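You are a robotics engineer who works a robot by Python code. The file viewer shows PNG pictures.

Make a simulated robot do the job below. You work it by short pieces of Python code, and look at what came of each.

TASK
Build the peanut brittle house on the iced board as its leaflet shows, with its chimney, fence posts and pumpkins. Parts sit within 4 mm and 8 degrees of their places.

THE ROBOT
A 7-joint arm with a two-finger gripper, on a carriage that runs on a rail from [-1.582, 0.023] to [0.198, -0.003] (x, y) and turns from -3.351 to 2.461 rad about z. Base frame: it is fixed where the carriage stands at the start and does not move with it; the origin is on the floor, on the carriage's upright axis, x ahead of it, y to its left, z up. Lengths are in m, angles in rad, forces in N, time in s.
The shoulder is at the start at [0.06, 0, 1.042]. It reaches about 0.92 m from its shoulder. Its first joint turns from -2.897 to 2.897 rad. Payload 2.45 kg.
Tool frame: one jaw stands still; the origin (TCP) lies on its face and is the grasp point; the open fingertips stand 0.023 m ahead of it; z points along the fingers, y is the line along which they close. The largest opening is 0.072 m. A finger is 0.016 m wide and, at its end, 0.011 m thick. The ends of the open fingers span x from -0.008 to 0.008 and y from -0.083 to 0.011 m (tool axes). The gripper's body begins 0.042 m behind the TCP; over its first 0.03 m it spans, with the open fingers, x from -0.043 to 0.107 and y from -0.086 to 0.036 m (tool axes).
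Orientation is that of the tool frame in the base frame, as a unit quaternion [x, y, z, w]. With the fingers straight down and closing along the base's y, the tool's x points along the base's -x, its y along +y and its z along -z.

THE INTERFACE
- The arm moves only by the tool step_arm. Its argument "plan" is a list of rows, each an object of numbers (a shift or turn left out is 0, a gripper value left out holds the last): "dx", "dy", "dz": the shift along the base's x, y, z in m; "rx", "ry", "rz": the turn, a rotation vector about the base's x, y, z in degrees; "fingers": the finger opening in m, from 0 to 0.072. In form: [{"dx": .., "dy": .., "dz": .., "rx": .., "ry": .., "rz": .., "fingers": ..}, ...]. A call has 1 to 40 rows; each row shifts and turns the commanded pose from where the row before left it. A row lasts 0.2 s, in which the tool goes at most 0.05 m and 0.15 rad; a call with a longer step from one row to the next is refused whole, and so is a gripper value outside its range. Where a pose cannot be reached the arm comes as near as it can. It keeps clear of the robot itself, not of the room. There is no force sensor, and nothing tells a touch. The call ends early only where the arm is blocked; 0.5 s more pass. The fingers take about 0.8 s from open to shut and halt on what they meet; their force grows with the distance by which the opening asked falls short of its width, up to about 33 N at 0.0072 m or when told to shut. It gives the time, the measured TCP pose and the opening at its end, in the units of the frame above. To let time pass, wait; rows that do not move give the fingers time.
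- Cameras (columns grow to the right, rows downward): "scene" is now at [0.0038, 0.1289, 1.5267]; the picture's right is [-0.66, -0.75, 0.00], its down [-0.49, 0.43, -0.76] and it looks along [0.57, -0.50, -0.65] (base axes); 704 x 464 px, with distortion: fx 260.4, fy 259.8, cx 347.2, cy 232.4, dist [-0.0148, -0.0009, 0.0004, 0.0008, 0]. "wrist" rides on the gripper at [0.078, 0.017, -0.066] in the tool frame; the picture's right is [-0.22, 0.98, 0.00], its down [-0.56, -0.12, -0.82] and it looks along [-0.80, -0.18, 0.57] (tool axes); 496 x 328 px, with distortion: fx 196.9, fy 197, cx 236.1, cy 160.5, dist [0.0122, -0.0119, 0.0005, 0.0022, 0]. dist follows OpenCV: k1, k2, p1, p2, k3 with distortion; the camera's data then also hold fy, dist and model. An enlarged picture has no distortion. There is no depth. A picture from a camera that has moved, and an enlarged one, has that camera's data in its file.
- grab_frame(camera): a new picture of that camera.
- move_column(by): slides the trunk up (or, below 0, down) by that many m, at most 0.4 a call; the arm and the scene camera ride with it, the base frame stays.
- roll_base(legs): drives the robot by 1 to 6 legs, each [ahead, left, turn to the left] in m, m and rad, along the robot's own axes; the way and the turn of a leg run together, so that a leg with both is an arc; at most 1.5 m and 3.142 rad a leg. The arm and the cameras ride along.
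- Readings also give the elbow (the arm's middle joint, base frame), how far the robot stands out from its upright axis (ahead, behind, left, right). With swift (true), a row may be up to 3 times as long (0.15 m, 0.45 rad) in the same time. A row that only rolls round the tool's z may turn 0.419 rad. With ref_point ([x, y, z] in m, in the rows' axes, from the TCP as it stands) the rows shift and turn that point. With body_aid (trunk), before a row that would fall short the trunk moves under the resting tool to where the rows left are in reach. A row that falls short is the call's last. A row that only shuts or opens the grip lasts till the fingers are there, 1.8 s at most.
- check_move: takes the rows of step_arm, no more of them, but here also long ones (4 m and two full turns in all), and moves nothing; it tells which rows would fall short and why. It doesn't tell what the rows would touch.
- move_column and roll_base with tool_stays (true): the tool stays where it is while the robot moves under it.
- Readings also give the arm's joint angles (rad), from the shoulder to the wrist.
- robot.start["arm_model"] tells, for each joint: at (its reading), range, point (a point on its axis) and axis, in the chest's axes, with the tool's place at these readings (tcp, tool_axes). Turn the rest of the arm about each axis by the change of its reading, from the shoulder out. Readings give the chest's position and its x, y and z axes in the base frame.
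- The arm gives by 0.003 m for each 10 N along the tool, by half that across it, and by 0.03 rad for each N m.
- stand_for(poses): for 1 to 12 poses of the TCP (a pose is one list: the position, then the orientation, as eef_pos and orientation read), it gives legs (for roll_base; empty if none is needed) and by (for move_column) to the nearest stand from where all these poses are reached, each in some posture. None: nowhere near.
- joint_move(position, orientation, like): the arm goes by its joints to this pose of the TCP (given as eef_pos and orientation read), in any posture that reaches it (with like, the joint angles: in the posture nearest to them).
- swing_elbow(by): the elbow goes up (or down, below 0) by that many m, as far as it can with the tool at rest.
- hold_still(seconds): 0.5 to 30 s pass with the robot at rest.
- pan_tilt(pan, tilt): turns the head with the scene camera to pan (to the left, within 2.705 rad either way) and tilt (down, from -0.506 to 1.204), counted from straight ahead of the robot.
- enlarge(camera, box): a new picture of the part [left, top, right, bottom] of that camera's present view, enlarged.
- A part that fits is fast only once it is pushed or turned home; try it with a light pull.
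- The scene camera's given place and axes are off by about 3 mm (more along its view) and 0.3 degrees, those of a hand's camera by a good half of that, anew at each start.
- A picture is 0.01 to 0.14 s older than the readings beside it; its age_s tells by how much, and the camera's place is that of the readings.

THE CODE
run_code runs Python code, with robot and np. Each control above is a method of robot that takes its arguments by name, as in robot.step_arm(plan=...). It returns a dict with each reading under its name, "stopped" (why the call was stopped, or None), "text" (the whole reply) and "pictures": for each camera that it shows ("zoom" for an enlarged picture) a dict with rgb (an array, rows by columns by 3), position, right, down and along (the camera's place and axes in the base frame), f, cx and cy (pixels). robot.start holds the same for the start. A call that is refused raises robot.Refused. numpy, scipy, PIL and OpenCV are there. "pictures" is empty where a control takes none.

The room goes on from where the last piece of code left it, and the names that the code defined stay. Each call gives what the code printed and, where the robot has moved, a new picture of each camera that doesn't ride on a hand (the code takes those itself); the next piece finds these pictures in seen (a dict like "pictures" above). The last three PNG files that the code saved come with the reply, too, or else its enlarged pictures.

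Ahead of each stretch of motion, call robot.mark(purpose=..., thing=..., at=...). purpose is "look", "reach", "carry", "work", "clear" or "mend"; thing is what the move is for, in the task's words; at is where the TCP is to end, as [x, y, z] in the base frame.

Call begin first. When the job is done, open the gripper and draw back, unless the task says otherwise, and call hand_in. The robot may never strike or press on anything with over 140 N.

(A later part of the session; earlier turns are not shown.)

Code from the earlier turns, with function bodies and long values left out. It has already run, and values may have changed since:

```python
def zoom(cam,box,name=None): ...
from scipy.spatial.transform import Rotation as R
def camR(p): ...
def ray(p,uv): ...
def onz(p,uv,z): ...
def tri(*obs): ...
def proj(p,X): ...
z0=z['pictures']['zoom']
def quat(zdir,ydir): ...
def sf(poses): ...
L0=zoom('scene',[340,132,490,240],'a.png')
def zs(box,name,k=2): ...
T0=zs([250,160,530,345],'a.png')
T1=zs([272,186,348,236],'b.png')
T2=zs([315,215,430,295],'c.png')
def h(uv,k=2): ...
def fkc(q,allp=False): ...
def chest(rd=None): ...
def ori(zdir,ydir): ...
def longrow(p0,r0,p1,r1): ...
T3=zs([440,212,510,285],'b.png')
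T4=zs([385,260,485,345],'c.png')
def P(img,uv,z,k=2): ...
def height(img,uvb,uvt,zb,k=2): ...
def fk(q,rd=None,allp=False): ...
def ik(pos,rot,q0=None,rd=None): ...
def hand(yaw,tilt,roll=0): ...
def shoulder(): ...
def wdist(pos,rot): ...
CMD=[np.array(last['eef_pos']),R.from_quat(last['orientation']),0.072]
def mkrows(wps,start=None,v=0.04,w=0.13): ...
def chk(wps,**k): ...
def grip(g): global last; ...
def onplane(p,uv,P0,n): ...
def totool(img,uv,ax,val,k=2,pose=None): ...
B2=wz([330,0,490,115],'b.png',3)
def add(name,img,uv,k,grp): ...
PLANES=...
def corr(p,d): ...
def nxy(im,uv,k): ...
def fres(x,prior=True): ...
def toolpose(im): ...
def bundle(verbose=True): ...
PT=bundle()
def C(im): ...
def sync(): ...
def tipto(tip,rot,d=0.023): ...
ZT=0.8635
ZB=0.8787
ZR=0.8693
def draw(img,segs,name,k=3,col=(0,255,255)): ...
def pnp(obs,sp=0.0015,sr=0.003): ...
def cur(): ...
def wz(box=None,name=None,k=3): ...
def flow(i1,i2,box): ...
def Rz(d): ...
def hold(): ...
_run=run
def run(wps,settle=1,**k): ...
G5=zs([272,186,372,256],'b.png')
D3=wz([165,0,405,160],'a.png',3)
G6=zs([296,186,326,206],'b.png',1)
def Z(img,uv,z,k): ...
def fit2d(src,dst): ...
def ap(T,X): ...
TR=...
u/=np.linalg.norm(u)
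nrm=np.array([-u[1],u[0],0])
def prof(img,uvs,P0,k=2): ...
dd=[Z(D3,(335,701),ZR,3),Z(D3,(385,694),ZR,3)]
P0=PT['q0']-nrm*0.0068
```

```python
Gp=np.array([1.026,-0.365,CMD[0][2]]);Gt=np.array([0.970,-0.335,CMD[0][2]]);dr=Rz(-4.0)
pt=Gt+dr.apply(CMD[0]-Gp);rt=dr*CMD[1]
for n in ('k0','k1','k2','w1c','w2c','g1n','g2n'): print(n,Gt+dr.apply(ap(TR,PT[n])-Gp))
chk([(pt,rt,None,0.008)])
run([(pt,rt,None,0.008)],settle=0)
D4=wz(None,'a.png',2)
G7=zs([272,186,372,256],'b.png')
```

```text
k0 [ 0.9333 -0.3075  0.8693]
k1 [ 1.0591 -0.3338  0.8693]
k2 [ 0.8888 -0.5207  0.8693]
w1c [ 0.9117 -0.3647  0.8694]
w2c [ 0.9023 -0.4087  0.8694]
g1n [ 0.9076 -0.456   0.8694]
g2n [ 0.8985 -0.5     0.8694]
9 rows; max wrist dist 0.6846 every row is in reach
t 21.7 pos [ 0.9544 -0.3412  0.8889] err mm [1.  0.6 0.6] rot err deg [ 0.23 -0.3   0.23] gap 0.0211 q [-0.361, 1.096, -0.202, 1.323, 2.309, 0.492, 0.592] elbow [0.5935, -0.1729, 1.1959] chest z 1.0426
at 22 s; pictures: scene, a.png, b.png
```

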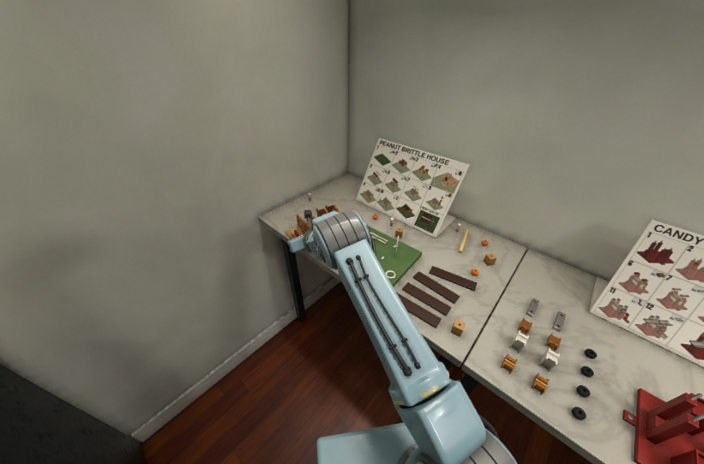

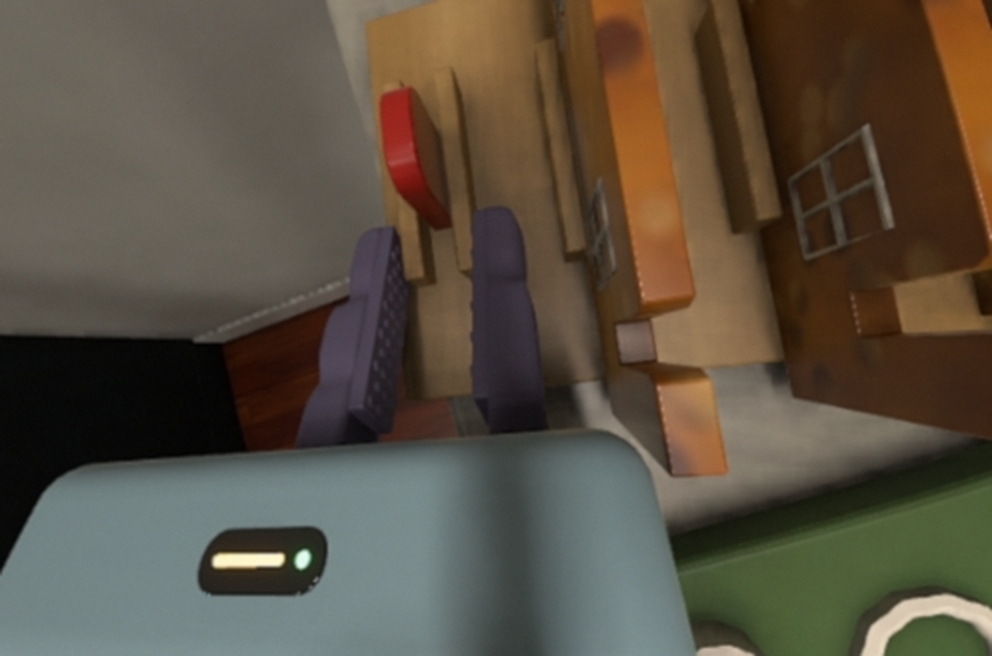

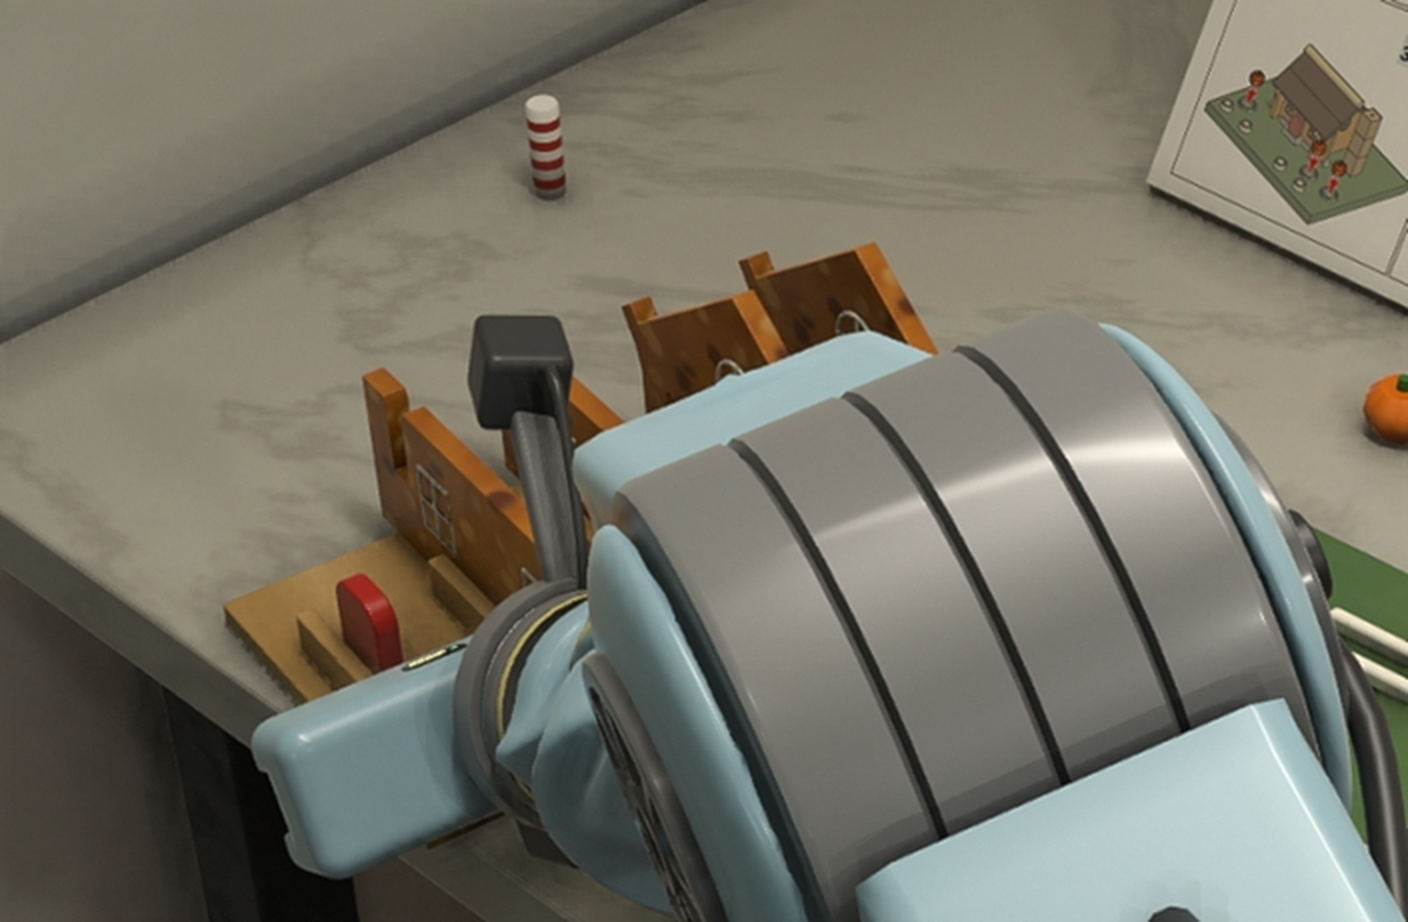

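```python
D5=wz([165,0,405,160])
TR=fit2d([PT['k1'],PT['q0'],PT['q0f'],PT['q0t']],[Z(D5,(121,74),ZR,3),Z(D5,(287,870),ZR,3),Z(D5,(179,260),0.8823,3),Z(D5,(249,851),0.8823,3)]);print(TR)
GRIP1=(CMD[0].copy(),CMD[1])
def boxpts(lo,hi,s=0.003):
    ax=[np.linspace(lo[i],hi[i],max(2,int((hi[i]-lo[i])/s)+1)) for i in range(3)];g=np.stack(np.meshgrid(*ax,indexing='ij'),-1).reshape(-1,3)
    m=np.zeros(len(g),bool)
    for i in range(3): m|=np.isclose(g[:,i],lo[i])|np.isclose(g[:,i],hi[i])
    return g[m]
def cylpts(r,z0,z1,s=0.004):
    th=np.linspace(0,2*np.pi,max(8,int(2*np.pi*r/s)),endpoint=False);zz=np.linspace(z0,z1,max(2,int((z1-z0)/s)))
    return np.array([[r*np.cos(t),r*np.sin(t),z_] for t in th for z_ in zz])
_fing=np.r_[boxpts((-0.008,0,-0.005),(0.008,0.0115,0.023),0.002),boxpts((-0.0095,0,-0.045),(0.0095,0.014,-0.005),0.003)]
_HP={'body':boxpts((-0.021,-0.081,-0.1),(0.021,0.029,-0.044),0.004),'box':boxpts((-0.045,-0.02,-0.096),(-0.02,0.02,-0.04),0.004),'cam':boxpts((0.066,0.0,-0.1),(0.107,0.036,-0.05),0.005),'ring':cylpts(0.037,-0.125,-0.088),'wrist':cylpts(0.052,-0.23,-0.13,0.006)}
def handpts(g):
    d=dict(_HP);d['fix']=_fing;d['mov']=_fing*np.array([1,-1,1])-np.array([0,g,0]);return d
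def sbox(c,half,rot):
    c=np.array(c,float);half=np.array(half,float);Rm=rot.as_matrix()
    def f(X):
        q=np.abs((X-c)@Rm)-half;return np.linalg.norm(np.maximum(q,0),axis=1)+np.minimum(q.max(1),0)
    return f
def scyl(c,r,z0,z1):
    def f(X):
        q=np.c_[np.linalg.norm(X[:,:2]-np.array(c[:2]),axis=1)-r,np.abs(X[:,2]-(z0+z1)/2)-(z1-z0)/2];return np.linalg.norm(np.maximum(q,0),axis=1)+np.minimum(q.max(1),0)
    return f
def spoly(poly,th,o,rot):
    poly=np.array(poly,float);Rm=rot.as_matrix();o=np.array(o,float)
    def f(X):
        L=(X-o)@Rm;p=L[:,[0,2]];d=np.full(len(p),1e9);ins=np.zeros(len(p),bool)
        for i in range(len(poly)):
            a_,b_=poly[i],poly[(i+1)%len(poly)];e=b_-a_;t=np.clip((p-a_)@e/(e@e),0,1);d=np.minimum(d,np.linalg.norm(p-a_-t[:,None]*e,axis=1))
            if e[1]!=0: ins^=((a_[1]>p[:,1])!=(b_[1]>p[:,1]))&(p[:,0]<a_[0]+(p[:,1]-a_[1])*e[0]/e[1])
        q=np.c_[np.where(ins,-d,d),np.abs(L[:,1])-th/2];return np.linalg.norm(np.maximum(q,0),axis=1)+np.minimum(q.max(1),0)
    return f
def mirror(hf): return np.array(hf+[(-x,z_) for x,z_ in hf[::-1] if x!=0])/1000
GAB=mirror([(0,87),(59.8,44.5),(63.8,50),(70,45.5),(60,28),(60,0),(45.6,0),(44.6,1.5),(44.6,27.7),(35.4,27.7),(35.4,1.5),(34.4,0)])
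WAL=mirror([(49,53.5),(49.7,51),(49.7,27.7),(58.7,27.7),(58.7,51),(60,53.5),(74.3,53.5),(74.3,0)])
DOR=mirror([(0,38),(7,36.5),(12,31),(14,25),(14,0)])
THW=0.0071
SC={}
SC['table']=sbox((0.77,-0.612,ZT-0.02),(0.468,0.297,0.02),Rz(-1))
SC['roomwall']=sbox((1.29,-0.5,1),(0.05,1,1),Rz(-1));SC['backwall']=sbox((0.7,-0.96,1),(1,0.05,1),Rz(-1))
bc=np.mean([PT[n] for n in ('c0','c1','c2','c3')],0)
BY=np.degrees(np.arctan2(*(PT['s1']+PT['s2']-PT['s3']-PT['s4'])[[1,0]]));HC=np.mean([PT[n] for n in ('s1','s2','s3','s4')],0);HC[2]=ZB
print('board',bc,'yaw',BY,'house centre',HC,np.mean([PT[n] for n in PLANES['rail'][:8]],0))
SC['board']=sbox((bc[0],bc[1],(ZT+ZB)/2),(0.149,0.119,(ZB-ZT)/2),Rz(BY));SC['pin']=scyl(PT['pin'],0.0027,ZB,0.976)
FR={n:Z(T2,uv,0.8893,2) for n,uv in dict(f1=(183,375),f2=(312,453),f3=(567,606),f4=(720,697)).items()}
PK={n:Z(T2,uv,0.884,2) for n,uv in dict(pk1=(301,333),pk2=(748,596),pk3=(909,683)).items()}
print(FR,PK)
for n,v in FR.items(): SC[n]=scyl(v,0.0125,ZB,0.8893)
for n,v in PK.items(): SC[n]=scyl(v,0.018,ZB,0.884)
SC['rails_f']=sbox(HC+Rz(BY).apply([0,0.045,0.0033]),(0.042,0.015,0.0033),Rz(BY));SC['rails_r']=sbox(HC+Rz(BY).apply([0,-0.04,0.0033]),(0.042,0.009,0.0033),Rz(BY))
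POST={'p1':Z(T3,(504,153),ZT+0.036,2),'p2':PT['post2'],'p3':Z(T2,(927,41),ZT+0.036,2),'p4':Z(G6,(330,197),ZT+0.036,1)}
PUM={'u1':Z(T3,(825,393),ZT+0.0095,2),'u2':Z(T3,(699,763),ZT+0.0095,2),'u3':Z(T2,(734,24),ZT+0.0095,2)}
for n,v in POST.items(): SC[n]=scyl(v,0.0065,ZT,ZT+0.036)
for n,v in PUM.items(): SC[n]=scyl(v,0.014,ZT,ZT+0.024)
def rect(X):
    X=np.array(X);return X.mean(0),np.degrees(np.arctan2(*(X[0]+X[1]-X[2]-X[3])[[1,0]]))
BLK={n:rect([Z(im,uv,ZT+0.0325,2) for uv in q]) for n,im,q in [('b1',T4,[(928,637),(901,714),(1004,762),(1031,684)]),('b2',T3,[(841,534),(899,596),(978,581),(918,519)]),('b3',T2,[(983,136),(968,179),(1046,194),(1058,150)])]}
for n,(v,y) in BLK.items(): SC[n]=sbox((v[0],v[1],ZT+0.0163),(0.0127,0.0127,0.0163),Rz(y))
PLK={'l%d'%(i+1):rect([Z(T4,uv,ZT+0.0073,2) for uv in q]) for i,q in enumerate([[(285,349),(222,425),(714,724),(770,634)],[(407,238),(348,307),(822,593),(878,510)],[(527,121),(464,180),(910,461),(970,391)],[(671,61),(637,129),(1130,323),(1154,246)]])}
for n,(v,y) in PLK.items(): SC[n]=sbox((v[0],v[1],ZT+0.0036),(0.074,0.0173,0.0036),Rz(y))
lt=tri((C(L0),(195,27)),(C(z0),(441,14)))[0];print('leaflet top',lt)
lb=np.array([1.008,-0.7135,ZT]);up=lt-lb;up[0]=0;ang=np.degrees(np.arctan2(-up[1],up[2]));print(ang,np.linalg.norm(up))
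SC['leaflet']=sbox(np.array([0.80,-0.713,ZT])+up/2,(0.21,0.003,np.linalg.norm(up)/2),R.from_euler('x',ang,degrees=True))
SC['leafleg']=sbox((0.80,-0.83,ZT+0.04),(0.21,0.07,0.04),Rz(0))
RY0=-0.777
def setrack(T,parts):
    global RACK
    y=RY0+T[0];r=Rz(y);k0=ap(T,PT['k0']);k0[2]=ZR
    SC['rack']=sbox(k0+r.apply([0.0642,-0.1089,-0.003]),(0.0643,0.109,0.003),r)
    RACK={'yaw':y,'k0':k0}
    for n,yy in dict(door=-0.0195,w1=-0.0642,w2=-0.1089,g1=-0.1538,g2=-0.1987).items():
        RACK[n]=k0+r.apply([0.0645,yy,0])
        SC['rail_'+n]=sbox(RACK[n]+[0,0,0.0065],(0.0295,0.0105,0.0065),r)
        if n in parts: SC[n]=spoly({'d':DOR,'w':WAL,'g':GAB}[n[0]],0.0055 if n=='door' else THW,RACK[n],r)
for n in ('w1c','w2c','g1n','g2n','q0','q1'): print(n,Rz(-RY0).apply(PT[n]-PT['k0']))
setrack(TR,['door','w1','w2','g1','g2']);print(RACK,POST,PUM,BLK,PLK)
def clear(wps,held=None,skip=(),thr=0.008,start=None):
    rows,poses=mkrows(wps,start=start,v=0.008,w=0.05);best={}
    if True:
        rows,poses=mkrows([(w_[0],w_[1],w_[2] if len(w_)>2 else None) for w_ in wps],start=start,v=0.006,w=0.05)
    for i,(p,r,g) in enumerate(poses):
        hp=handpts(max(g,held[1]) if held else g)
        if held: hp['held']=held[0]
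        for hn,X in hp.items():
            Xw=r.apply(X)+p;cc=Xw.mean(0);rad=np.linalg.norm(Xw-cc,axis=1).max()
            for sn,f in SC.items():
                if sn in skip or f(cc[None])[0]>rad+thr: continue
                d=f(Xw).min()
                if d<thr and d<best.get((hn,sn),(9,))[0]: best[(hn,sn)]=(round(float(d),4),'%d/%d'%(i+1,len(poses)))
    print('clearance',sorted(best.items(),key=lambda kv:kv[1][0]))
ry=RACK['yaw'];rr_=Rz(ry)
rw=hand(ry,60);pw=RACK['w1']+rr_.apply([-0.014,-THW/2-0.0008,0.0525])
print('wall grip',pw,wdist(pw,rw))
up1=CMD[0]+rr_.apply([-0.012,0.0,0.035])
wps=[(CMD[0]+rr_.apply([-0.002,-0.001,0.006]),CMD[1],0.03),(up1,CMD[1]),(pw+np.array([-0.012,0.028,0.04]),hand(ry,50)),(pw+rr_.apply([-0.008,-0.002,0.03]),rw)]
clear(wps+[(pw,rw)]);chk(wps+[(pw,rw)])
```

```text
(np.float64(-10.881664525651983), array([0.0088, 0.2374]), array([[-0. ,  0. ],
       [ 0.1, -0.3],
       [-0.3,  0. ],
       [ 0.2,  0.2]]))
board [ 0.7276 -0.4634  0.8787] yaw 1.5464186006266438 house centre [ 0.749  -0.4981  0.8787] [ 0.7489 -0.4977  0.8853]
{'f1': array([ 0.8497, -0.3653,  0.8893]), 'f2': array([ 0.7947, -0.3667,  0.8893]), 'f3': array([ 0.6952, -0.3694,  0.8893]), 'f4': array([ 0.6407, -0.3712,  0.8893])} {'pk1': array([ 0.84  , -0.4093,  0.884 ]), 'pk2': array([ 0.6611, -0.4123,  0.884 ]), 'pk3': array([ 0.6063, -0.4156,  0.884 ])}
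leaflet top [ 1.0239 -0.8841  1.1179]
33.841719167959084 0.30632648049519584
w1c [-0.0095 -0.0604  0.    ]
w2c [-0.0097 -0.1053  0.    ]
g1n [ 0.0051 -0.1506  0.    ]
g2n [ 0.0052 -0.1955  0.    ]
q0 [ 0.0354 -0.0091  0.    ]
q1 [ 0.0355 -0.0296  0.    ]
{'yaw': np.float64(-11.658664525651982), 'k0': array([ 0.9339, -0.3066,  0.8693]), 'door': array([ 0.9932, -0.3387,  0.8693]), 'w1': array([ 0.9841, -0.3825,  0.8693]), 'w2': array([ 0.9751, -0.4262,  0.8693]), 'g1': array([ 0.966 , -0.4702,  0.8693]), 'g2': array([ 0.957 , -0.5142,  0.8693])} {'p1': array([ 0.5467, -0.8123,  0.8995]), 'p2': array([ 0.9048, -0.5756,  0.8993]), 'p3': array([ 0.7697, -0.6623,  0.8995]), 'p4': array([ 1.1729, -0.5692,  0.8995])} {'u1': array([ 0.4323, -0.7987,  0.873 ]), 'u2': array([ 0.4032, -0.6215,  0.873 ]), 'u3': array([ 0.8488, -0.6555,  0.873 ])} {'b1': (array([ 0.3592, -0.3797,  0.896 ]), np.float64(10.26823646749205)), 'b2': (array([ 0.3863, -0.7115,  0.896 ]), np.float64(55.76334788591461)), 'b3': (array([ 0.7091, -0.6261,  0.896 ]), np.float64(24.094871706198923))} {'l1': (array([ 0.4804, -0.3624,  0.8708]), np.float64(2.7499562156132407)), 'l2': (array([ 0.4764, -0.4201,  0.8708]), np.float64(1.0600635703507932)), 'l3': (array([ 0.4753, -0.4815,  0.8708]), np.float64(-2.9269576474630217)), 'l4': (array([ 0.4509, -0.5536,  0.8708]), np.float64(10.6267900918586))}
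wall grip [ 0.9695 -0.3839  0.9218] 0.7195309390451379
clearance [(('fix', 'w1'), (0.0008, '28/28')), (('body', 'w1'), (0.0012, '1/28')), (('fix', 'rail_door'), (0.0013, '1/28')), (('mov', 'rack'), (0.0033, '1/28')), (('fix', 'rack'), (0.0034, '1/28')), (('mov', 'door'), (0.0048, '28/28')), (('box', 'board'), (0.0051, '1/28')), (('mov', 'rail_door'), (0.007, '2/28'))]
8 rows; max wrist dist 0.7195 every row is in reach
at 22 s; pictures: scene, 110_zoom.png
```

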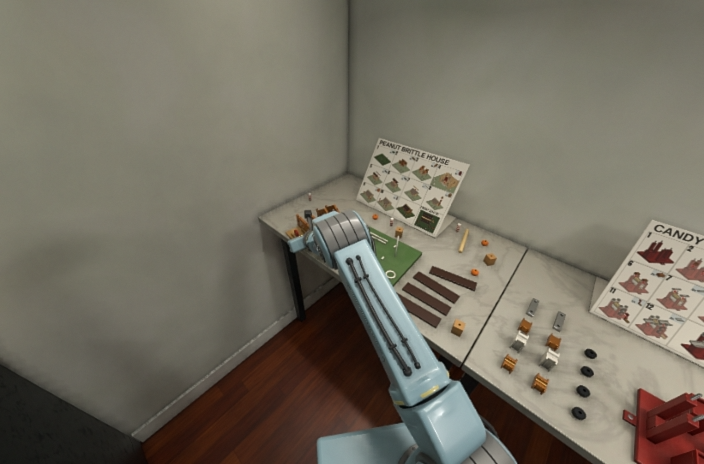

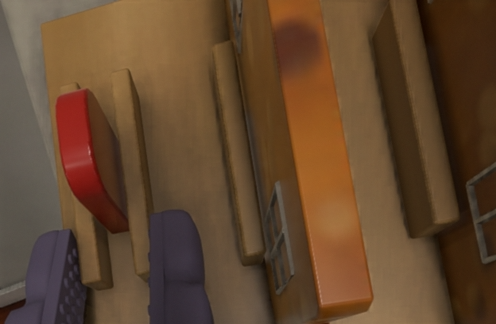

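```python
robot.mark(purpose='clear',thing='the rack of walls',at=[float(v) for v in up1])
grip(0.027)
robot.mark(purpose='reach',thing='first side wall',at=[float(v) for v in pw])
wps=[(CMD[0]+rr_.apply([-0.008,0.0,0.014]),CMD[1]),(CMD[0]+rr_.apply([-0.012,0.003,0.042]),hand(ry,36)),(pw+np.array([-0.012,0.024,0.042]),hand(ry,50)),(pw+rr_.apply([-0.006,-0.002,0.032]),rw)]
clear(wps)
run(wps)
E0=wz(None,'a.png',2)
def outline(poly,th,o,rot):
    segs=[]
    for s_ in (-1,1):
        X=np.array([[x,s_*th/2,z_] for x,z_ in poly]);X=rot.apply(X)+o;segs.append(np.r_[X,X[:1]])
    return segs
E1=wz([150,20,370,240])
draw(E1,outline(WAL,THW,RACK['w1'],rr_),'b.png')
```

```text
gap 0.0266 err mm [0.1 0.2 0.4] rot err deg [ 0.27 -0.22 -0.34] None
clearance [(('fix', 'rail_door'), (0.0008, '1/21')), (('body', 'w1'), (0.0018, '1/21')), (('mov', 'rack'), (0.005, '1/21')), (('mov', 'rail_door'), (0.005, '1/21')), (('fix', 'rack'), (0.0051, '1/21')), (('box', 'board'), (0.0057, '1/21')), (('fix', 'w1'), (0.0076, '21/21'))]
t 24.9 pos [ 0.963  -0.3844  0.9547] err mm [-0.2  0.2  0.9] rot err deg [ 0.03 -0.27 -0.27] gap 0.0271 q [0.038, 1.33, 1.087, 0.656, 2.377, -1.121, 0.365] elbow [0.5603, -0.2832, 1.1211] chest z 1.0402
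at 25 s; pictures: scene, a.png, b.png
```

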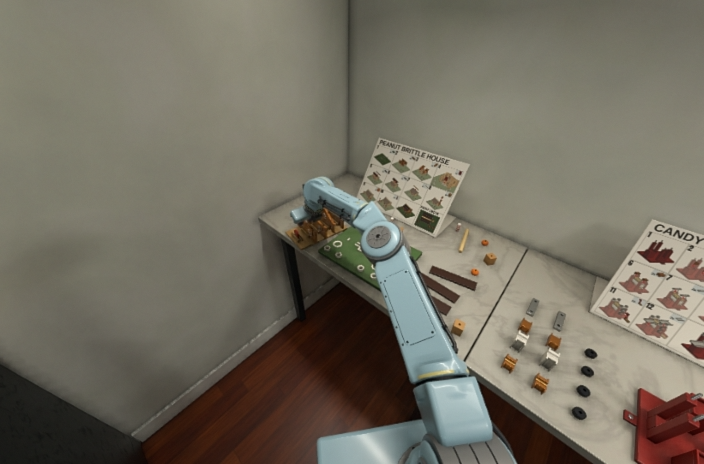

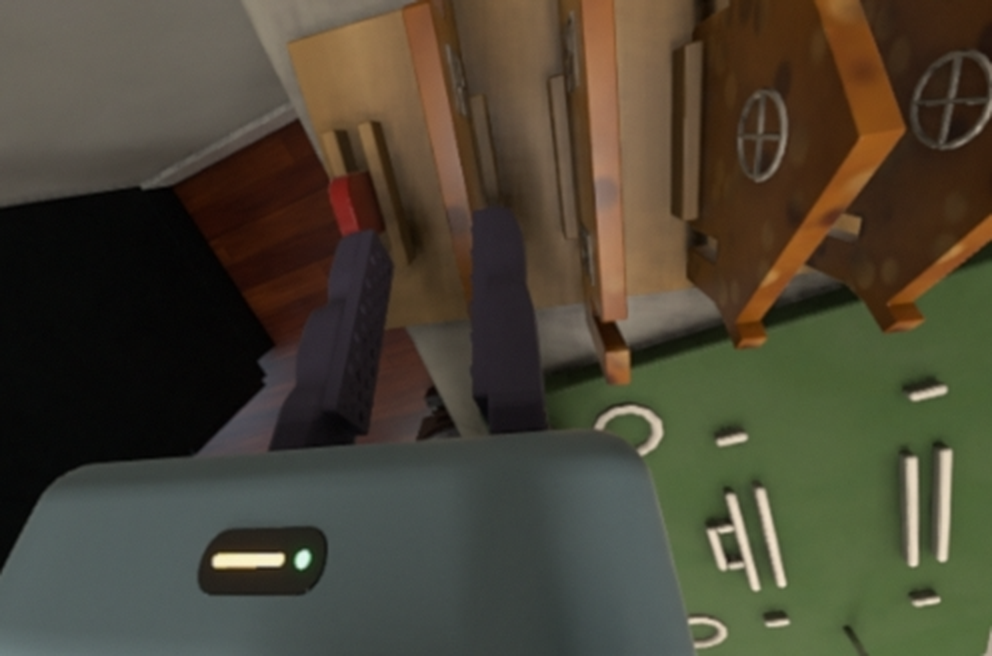

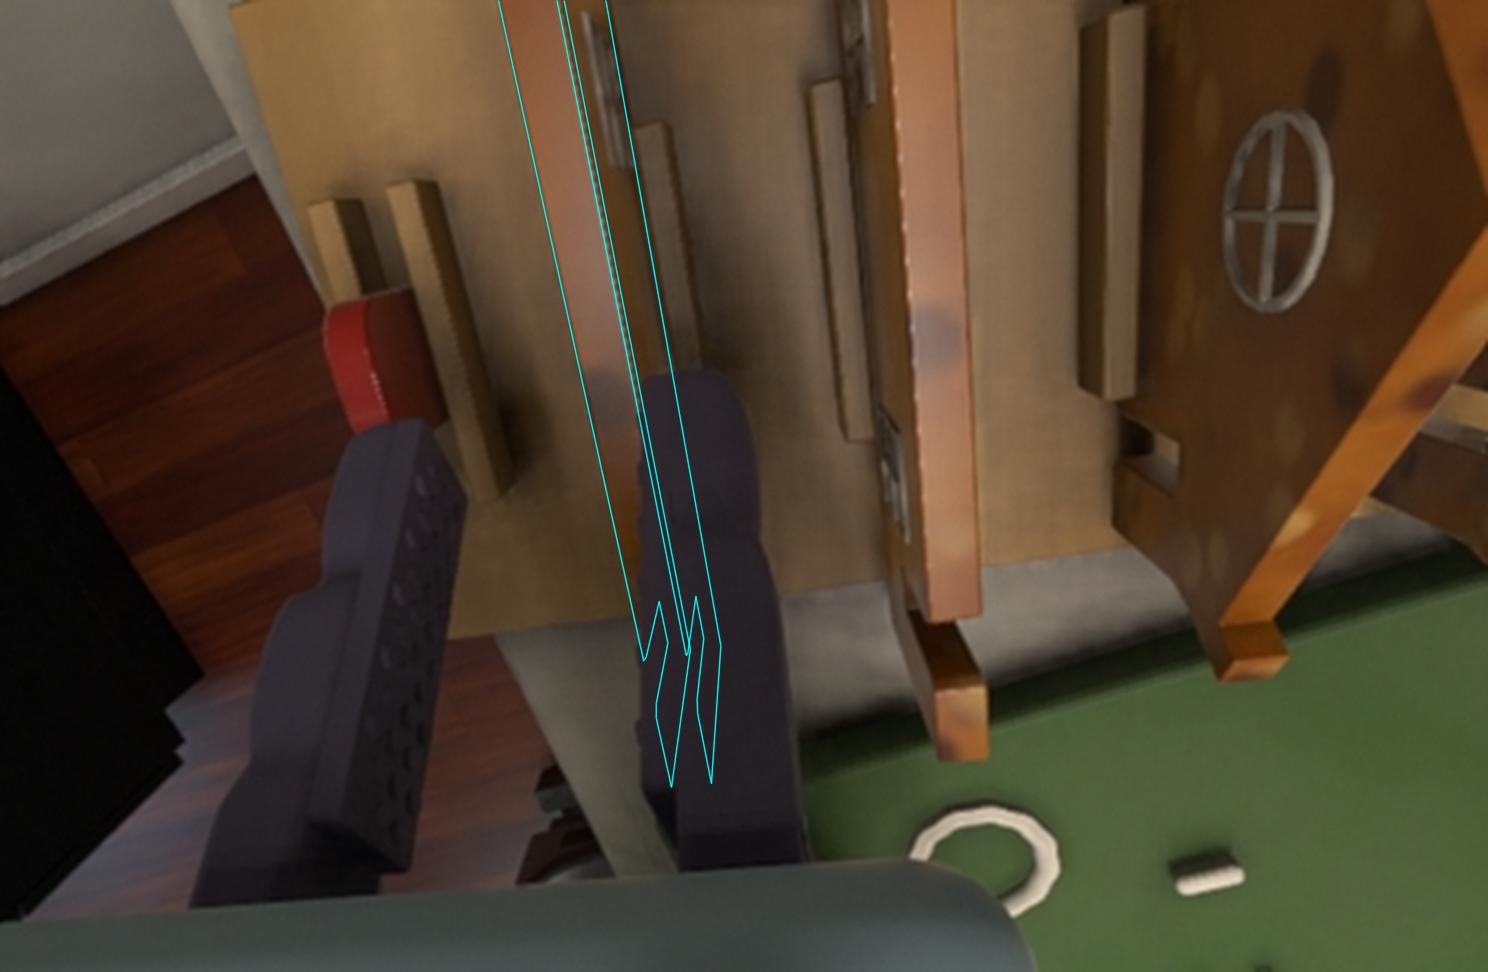

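```python
E2=wz([345,175,496,328],'a.png')
run([(pw,rw,None,0.015)])
E3=wz([150,20,370,240])
draw(E3,outline(WAL,THW,RACK['w1'],rr_),'b.png')
```

```text
t 26.1 pos [ 0.9705 -0.3839  0.9221] err mm [ 0.9 -0.   0.3] rot err deg [-0.06 -0.3  -0.27] gap 0.0271 q [0.014, 1.384, 1.077, 0.614, 2.353, -1.082, 0.339] elbow [0.568, -0.2754, 1.0959] chest z 1.0402
at 26 s; pictures: scene, a.png, b.png
```

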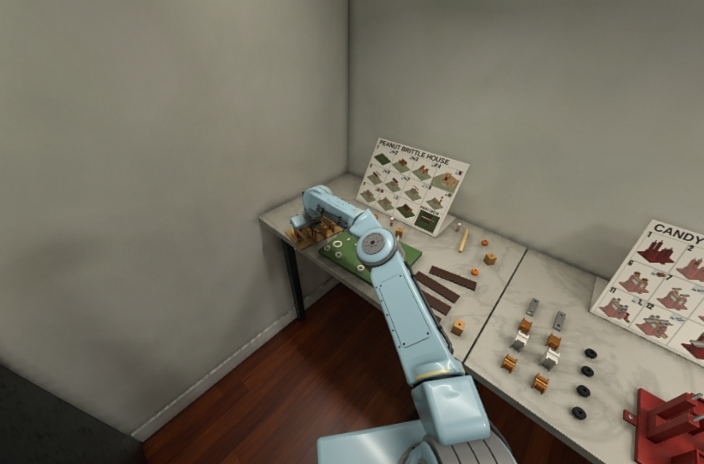

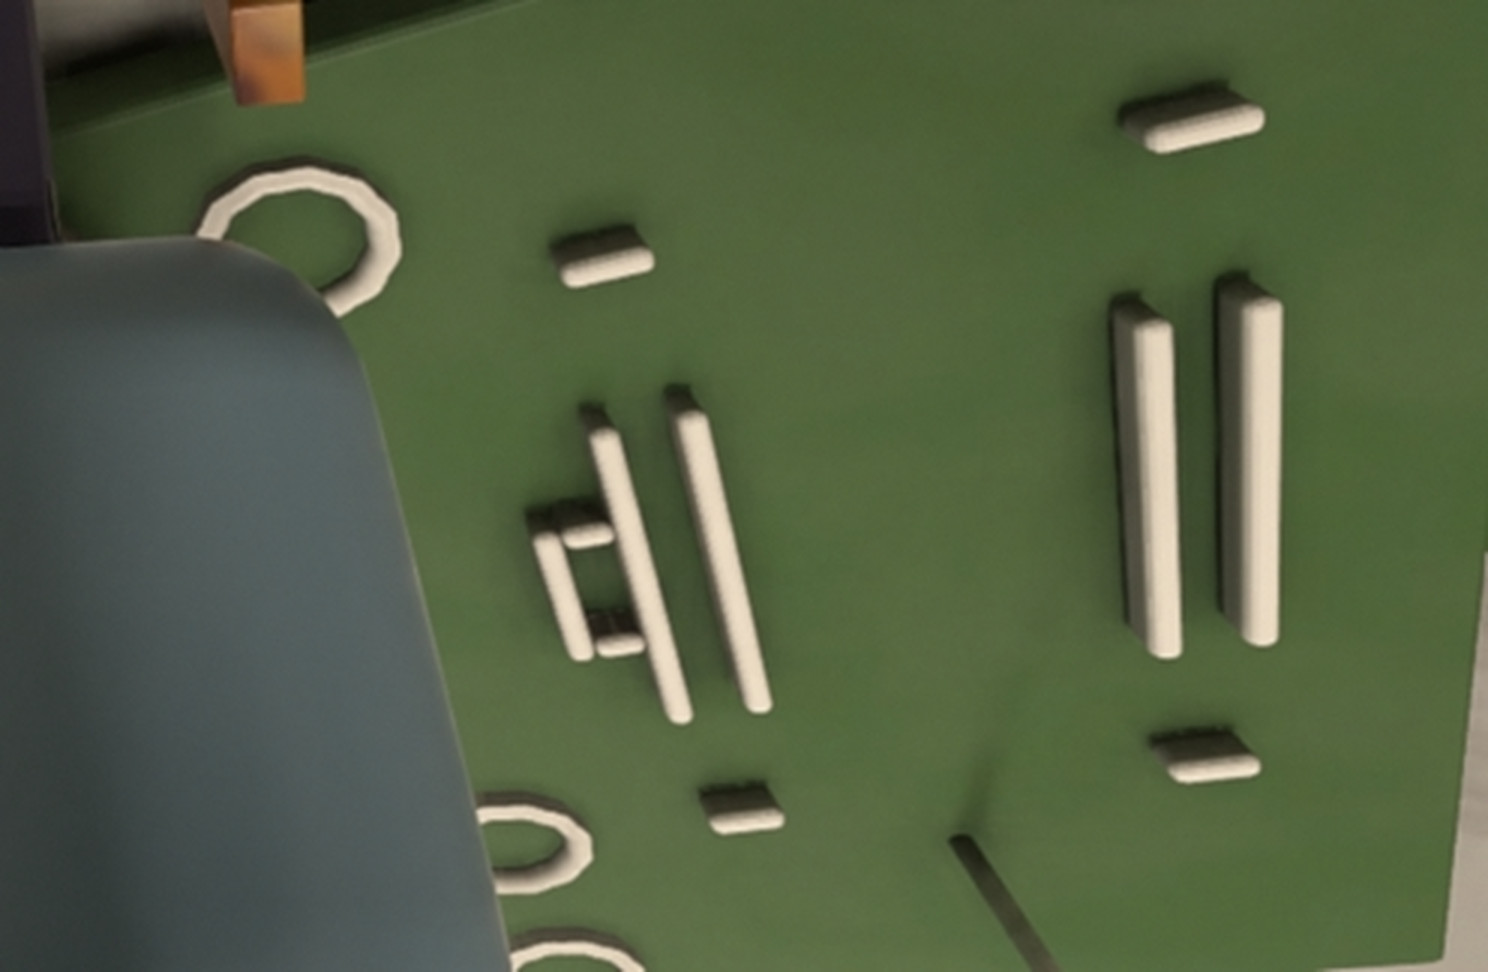

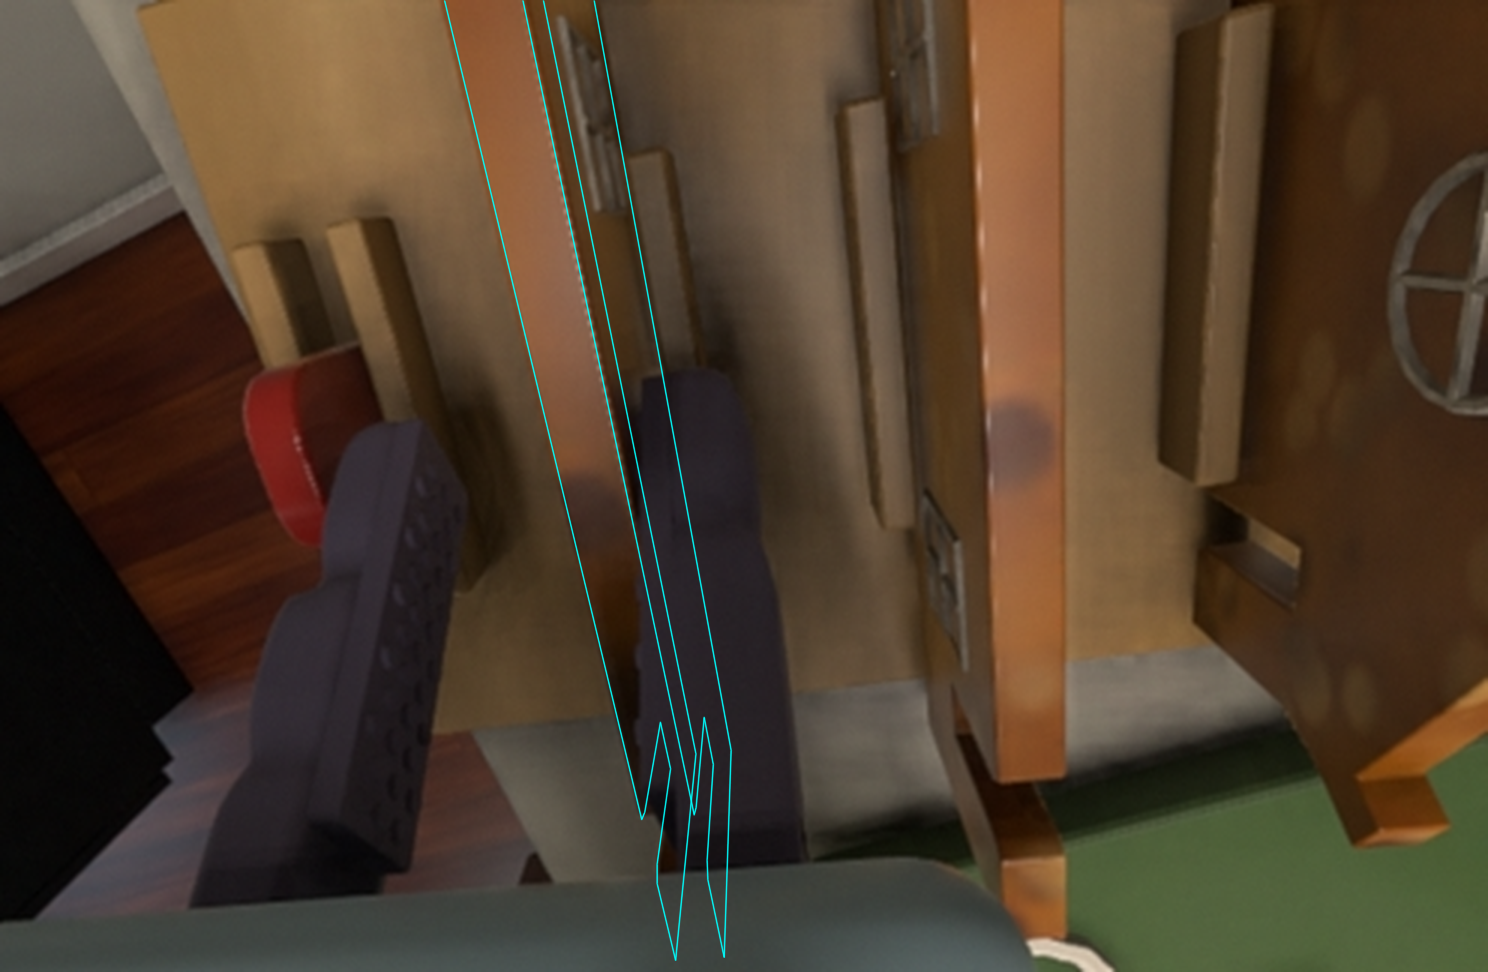

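```python
grip(0.002)
def polypts(poly,th,s=0.003):
    out=[]
    for i in range(len(poly)):
        a_,b_=poly[i],poly[(i+1)%len(poly)];n=max(1,int(np.linalg.norm(b_-a_)/s))
        for t in np.arange(n)/n:
            for y in (-th/2,th/2): q=a_+(b_-a_)*t;out.append([q[0],y,q[1]])
    return np.array(out)
def inhand(o,rot,pose=None):
    tp,tr=pose or cur();return [tr.inv().apply(np.array(o)-tp),tr.inv()*rot]
def tcpfor(H,o,rot):
    tr=rot*H[1].inv();return np.array(o)-tr.apply(H[0]),tr
def heldpose(H,pose=None):
    tp,tr=pose or cur();return tp+tr.apply(H[0]),tr*H[1]
H=inhand(RACK['w1'],rr_);print(H[0],H[1].as_rotvec(degrees=True))
# the pads square the wall up
def square(H,th):
    M=H[1].as_matrix();y=M[:,1];t=np.array([0,np.sign(y[1]),0]);ax=np.cross(y,t);d=R.from_rotvec(ax)
    o=d.apply(H[0]);o[1]=-th/2;return [o,d*H[1]]
H=square(H,THW-0.0004);print(H[0])
del SC['w1']
rb=Rz(BY);WR=HC+rb.apply([0,-0.04,0]);WF=HC+rb.apply([0,0.04,0]);WR[1]+=0.0002;WF[1]+=0.0002
held=(H[1].apply(polypts(WAL,THW))+H[0],0.007)
p_end,r_end=tcpfor(H,WR,rb)
wps=[(CMD[0]+np.array([0,0,0.02]),CMD[1],None,0.012),(CMD[0]+np.array([-0.03,0.006,0.045]),CMD[1]),tcpfor(H,(0.815,-0.395,0.925),Rz(-3)),tcpfor(H,(0.78,-0.43,0.93),rb),tcpfor(H,WR+[0.008,0.012,0.04],rb),tcpfor(H,WR+[0,0,0.018],rb)]
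clear(wps+[(p_end,r_end)],held);chk(wps+[(p_end,r_end)])
```

```text
gap 0.0082 err mm [ 1.4 -0.2 -0.2] rot err deg [ 0.1  -0.04 -0.3 ] None
[-0.0153 -0.0042  0.0516] [173.8314  -0.4956  46.6045]
[-0.0153 -0.0034  0.0516]
clearance [(('held', 'rail_w1'), (-0.0052, '1/69')), (('held', 'rails_r'), (-0.0006, '68/69')), (('held', 'board'), (0.0, '69/69')), (('held', 'rack'), (0.0051, '1/69')), (('held', 'w2'), (0.0064, '32/69'))]
14 rows; max wrist dist 0.7209 every row is in reach
at 27 s; pictures: scene
```

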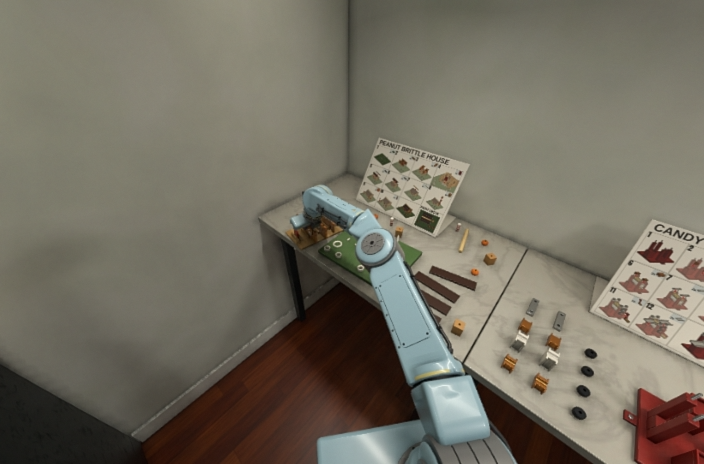

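```python
robot.mark(purpose='carry',thing='first side wall',at=[float(v) for v in p_end])
wps[2]=tcpfor(H,(0.81,-0.388,0.925),Rz(-3));wps[-1]=wps[-1]+(None,0.015)
run(wps)
E4=wz(None,'a.png',2)
E5=wz([170,0,370,240])
BM=[[PT[n]] for n in PLANES['rail']]
o_,r_=heldpose(H)
draw(E5,outline(WAL,THW,o_,r_)+BM,'b.png')
G8=zs([345,205,415,265])if False else zoom('scene',[340,205,415,265])
draw(G8,outline(WAL,THW,o_,r_)+BM,'c.png',2)
print(o_-WR,(r_*rb.inv()).as_rotvec(degrees=True))
```

```text
t 30.8 pos [ 0.7374 -0.5411  0.9492] err mm [-0.2  0.4  0.2] rot err deg [-0.01  0.06 -0.28] gap 0.0082 q [0.698, 1.288, 1.276, 1.187, 2.423, -1.077, -0.082] elbow [0.3453, -0.4213, 1.1444] chest z 1.0406
[-0.0002  0.0003  0.0182] [-0.0091  0.0645 -0.2754]
at 31 s; pictures: scene, a.png, b.png, c.png
```

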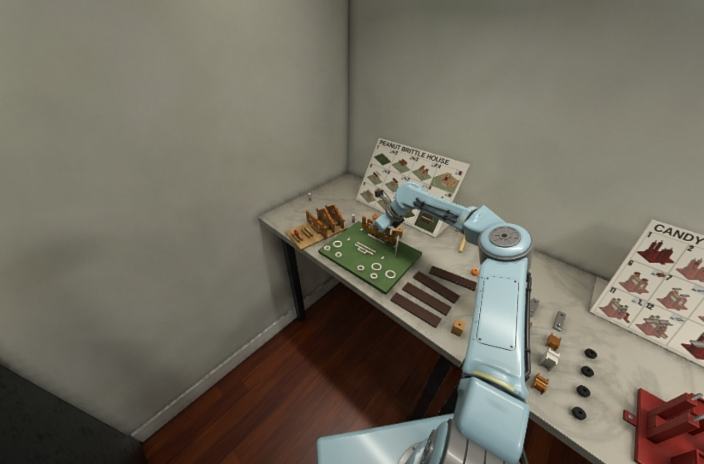

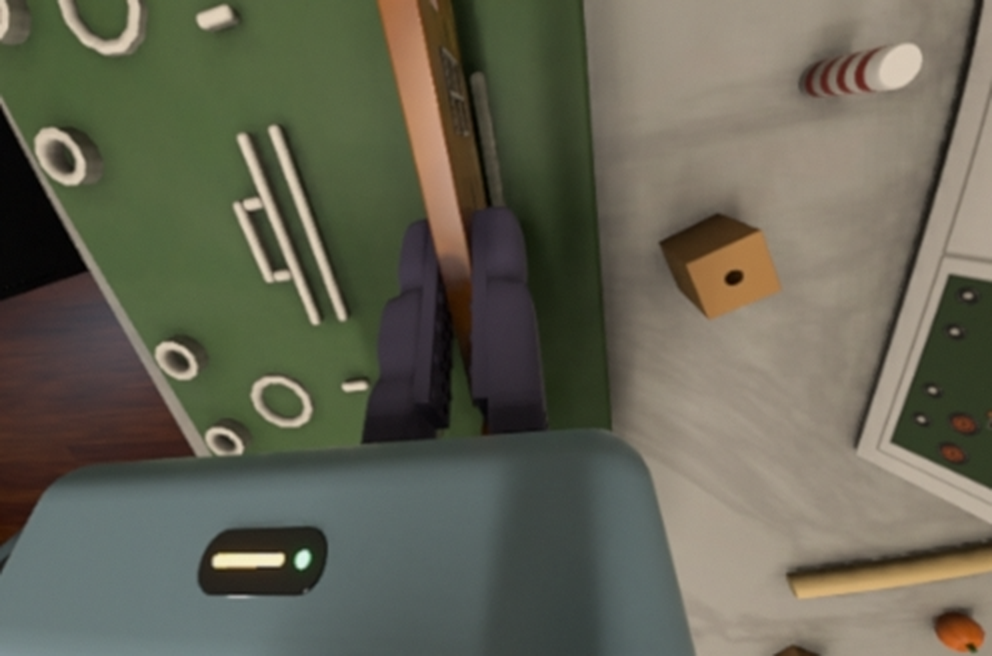

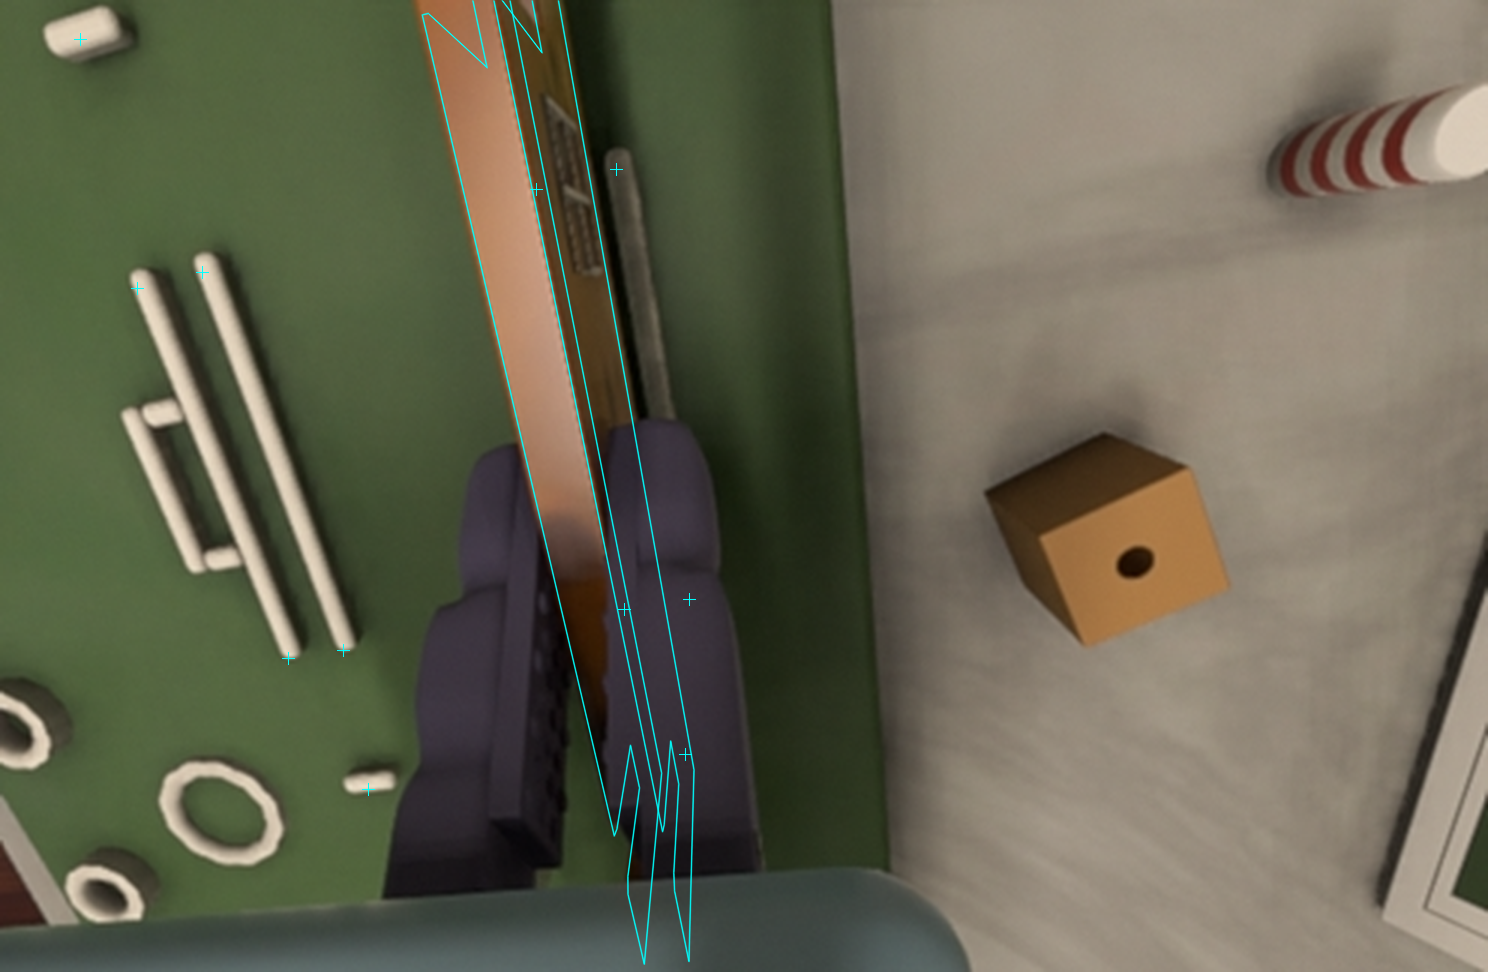

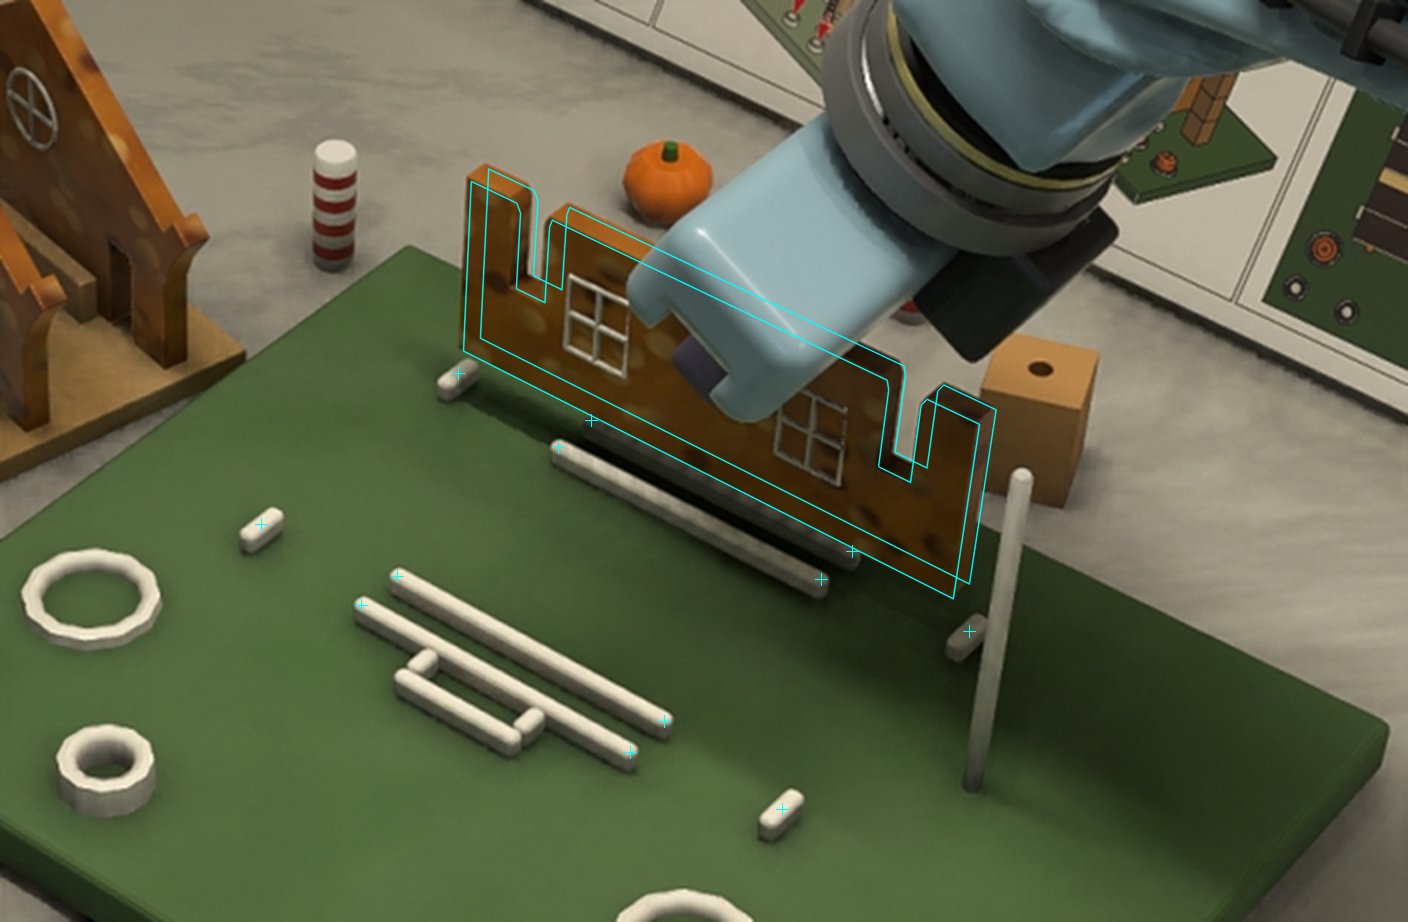

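```python
for n,uv in dict(s1=(606,265),s2=(1204,127),s3=(747,820),s4=(1214,767),r1a=(603,437),r1b=(680,713),r2a=(693,417),r2b=(759,703),r3a=(1153,331),r3b=(1166,647),r4a=(1262,308),r4b=(1262,635)).items(): add(n,E2,uv,3,'wE')
for n,uv in dict(s1=(82,33),s3=(370,781),r1a=(141,280),r1b=(291,650),r2a=(206,264),r2b=(346,642),r4a=(618,161)).items(): add(n,E5,uv,3,'wF')
PTo=PT;PT=bundle()
print({n:np.round((PT[n]-PTo[n])*1000,1).tolist() for n in ('s1','s2','s3','s4','pin','k0','c0')})
pp=pnp([(E5,uv,3,PT[n]) for n,uv in dict(s1=(82,33),s3=(370,781),r1a=(141,280),r1b=(291,650),r2a=(206,264),r2b=(346,642),r4a=(618,161)).items()])
print(np.mean([PT[n] for n in PLANES['rail'][:8]],0),np.mean([PT[n] for n in PLANES['rail'][8:]],0),HC)
print(heldpose(H,pp)[0]-WR,(heldpose(H,pp)[1]*rb.inv()).as_rotvec(degrees=True))
```

```text
wrist [-0.4372 -1.0123  2.4591] [ 0.0586 -0.067   0.0119]
scene [-2.034 -0.152  2.597] [ 0.132  -0.0234 -0.1564]
rms 0.5080335755653481 worst [('k1', 's2', 2.1), ('w2b', 's2', 2.0), ('k0', 's2', 1.9), ('k2', 's0', 1.5), ('w1a', 's2', 1.4)]
s0 [-0.5492  1.1093 -0.8946] [ 0.0647 -0.0087 -0.0137]
s2 [-0.0202 -0.0253  0.0308] [ 0.0002 -0.0002 -0.0032]
wA [ 0.1315 -0.0505  0.1057] [ 0.0012  0.0051 -0.0001]
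wB [-0.0609 -0.1833  0.0976] [ 0.0217 -0.0133 -0.0051]
wE [ 0.0342 -0.0167 -0.0636] [-0.0001  0.0044 -0.0051]
wF [-0.0739  0.7733 -0.0283] [-0.0175 -0.0055 -0.0049]
{'s1': [0.3, 0.4, -1.1], 's2': [0.0, 0.1, -1.1], 's3': [0.1, -0.0, -1.1], 's4': [0.0, -0.0, -1.1], 'pin': [-0.1, -0.1, -0.8], 'k0': [0.2, 0.4, -0.7], 'c0': [-0.1, 0.2, -0.9]}
pnp shift mm [-0.8  0.   0.8] turn [ 0.01  0.06 -0.02] res [ 0.2 -0.3  0.1  0.2  0.2  0.1  0.1  0.2  0.1 -0.4 -0.2  0.3 -0.5  0.1]
[ 0.7491 -0.4979  0.8842] [ 0.7491 -0.4979  0.8842] [ 0.749  -0.4981  0.8787]
[-0.0011  0.0004  0.019 ] [-0.003   0.1266 -0.298 ]
at 31 s; pictures: none, as the robot has not moved
```

```python
HC=np.array([0.7491,-0.4979,0.8780]);ZB=0.8780;ZR=0.8687;ZT=0.8628
BY=np.degrees(np.arctan2(*(PT['s1']+PT['s2']-PT['s3']-PT['s4'])[[1,0]]));rb=Rz(BY);print(BY)
WR=HC+rb.apply([0,-0.04,0]);WF=HC+rb.apply([0,0.04,0])
r_end=Rz(0.3)*CMD[1];p_end=CMD[0]+np.array([0.0005,-0.0002,-0.0184])
run([(p_end+[0,0,0.009],r_end,None,0.009),(p_end,r_end,None,0.005)])
E6=wz([170,0,370,240]);G9=zoom('scene',[350,215,410,260])
BM=[[PT[n]] for n in PLANES['rail']]
draw(E6,outline(WAL,THW,WR,rb)+BM,'b.png')
draw(G9,outline(WAL,THW,WR,rb)+BM,'c.png',2)
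```

```text
1.649282495589834
t 31.8 pos [ 0.7376 -0.5414  0.9321] err mm [-0.5  0.4  1.4] rot err deg [-0.02  0.01 -0.56] gap 0.0082 q [0.696, 1.311, 1.262, 1.194, 2.396, -1.045, -0.089] elbow [0.3438, -0.4218, 1.134] chest z 1.0407
at 32 s; pictures: scene, b.png, c.png
```

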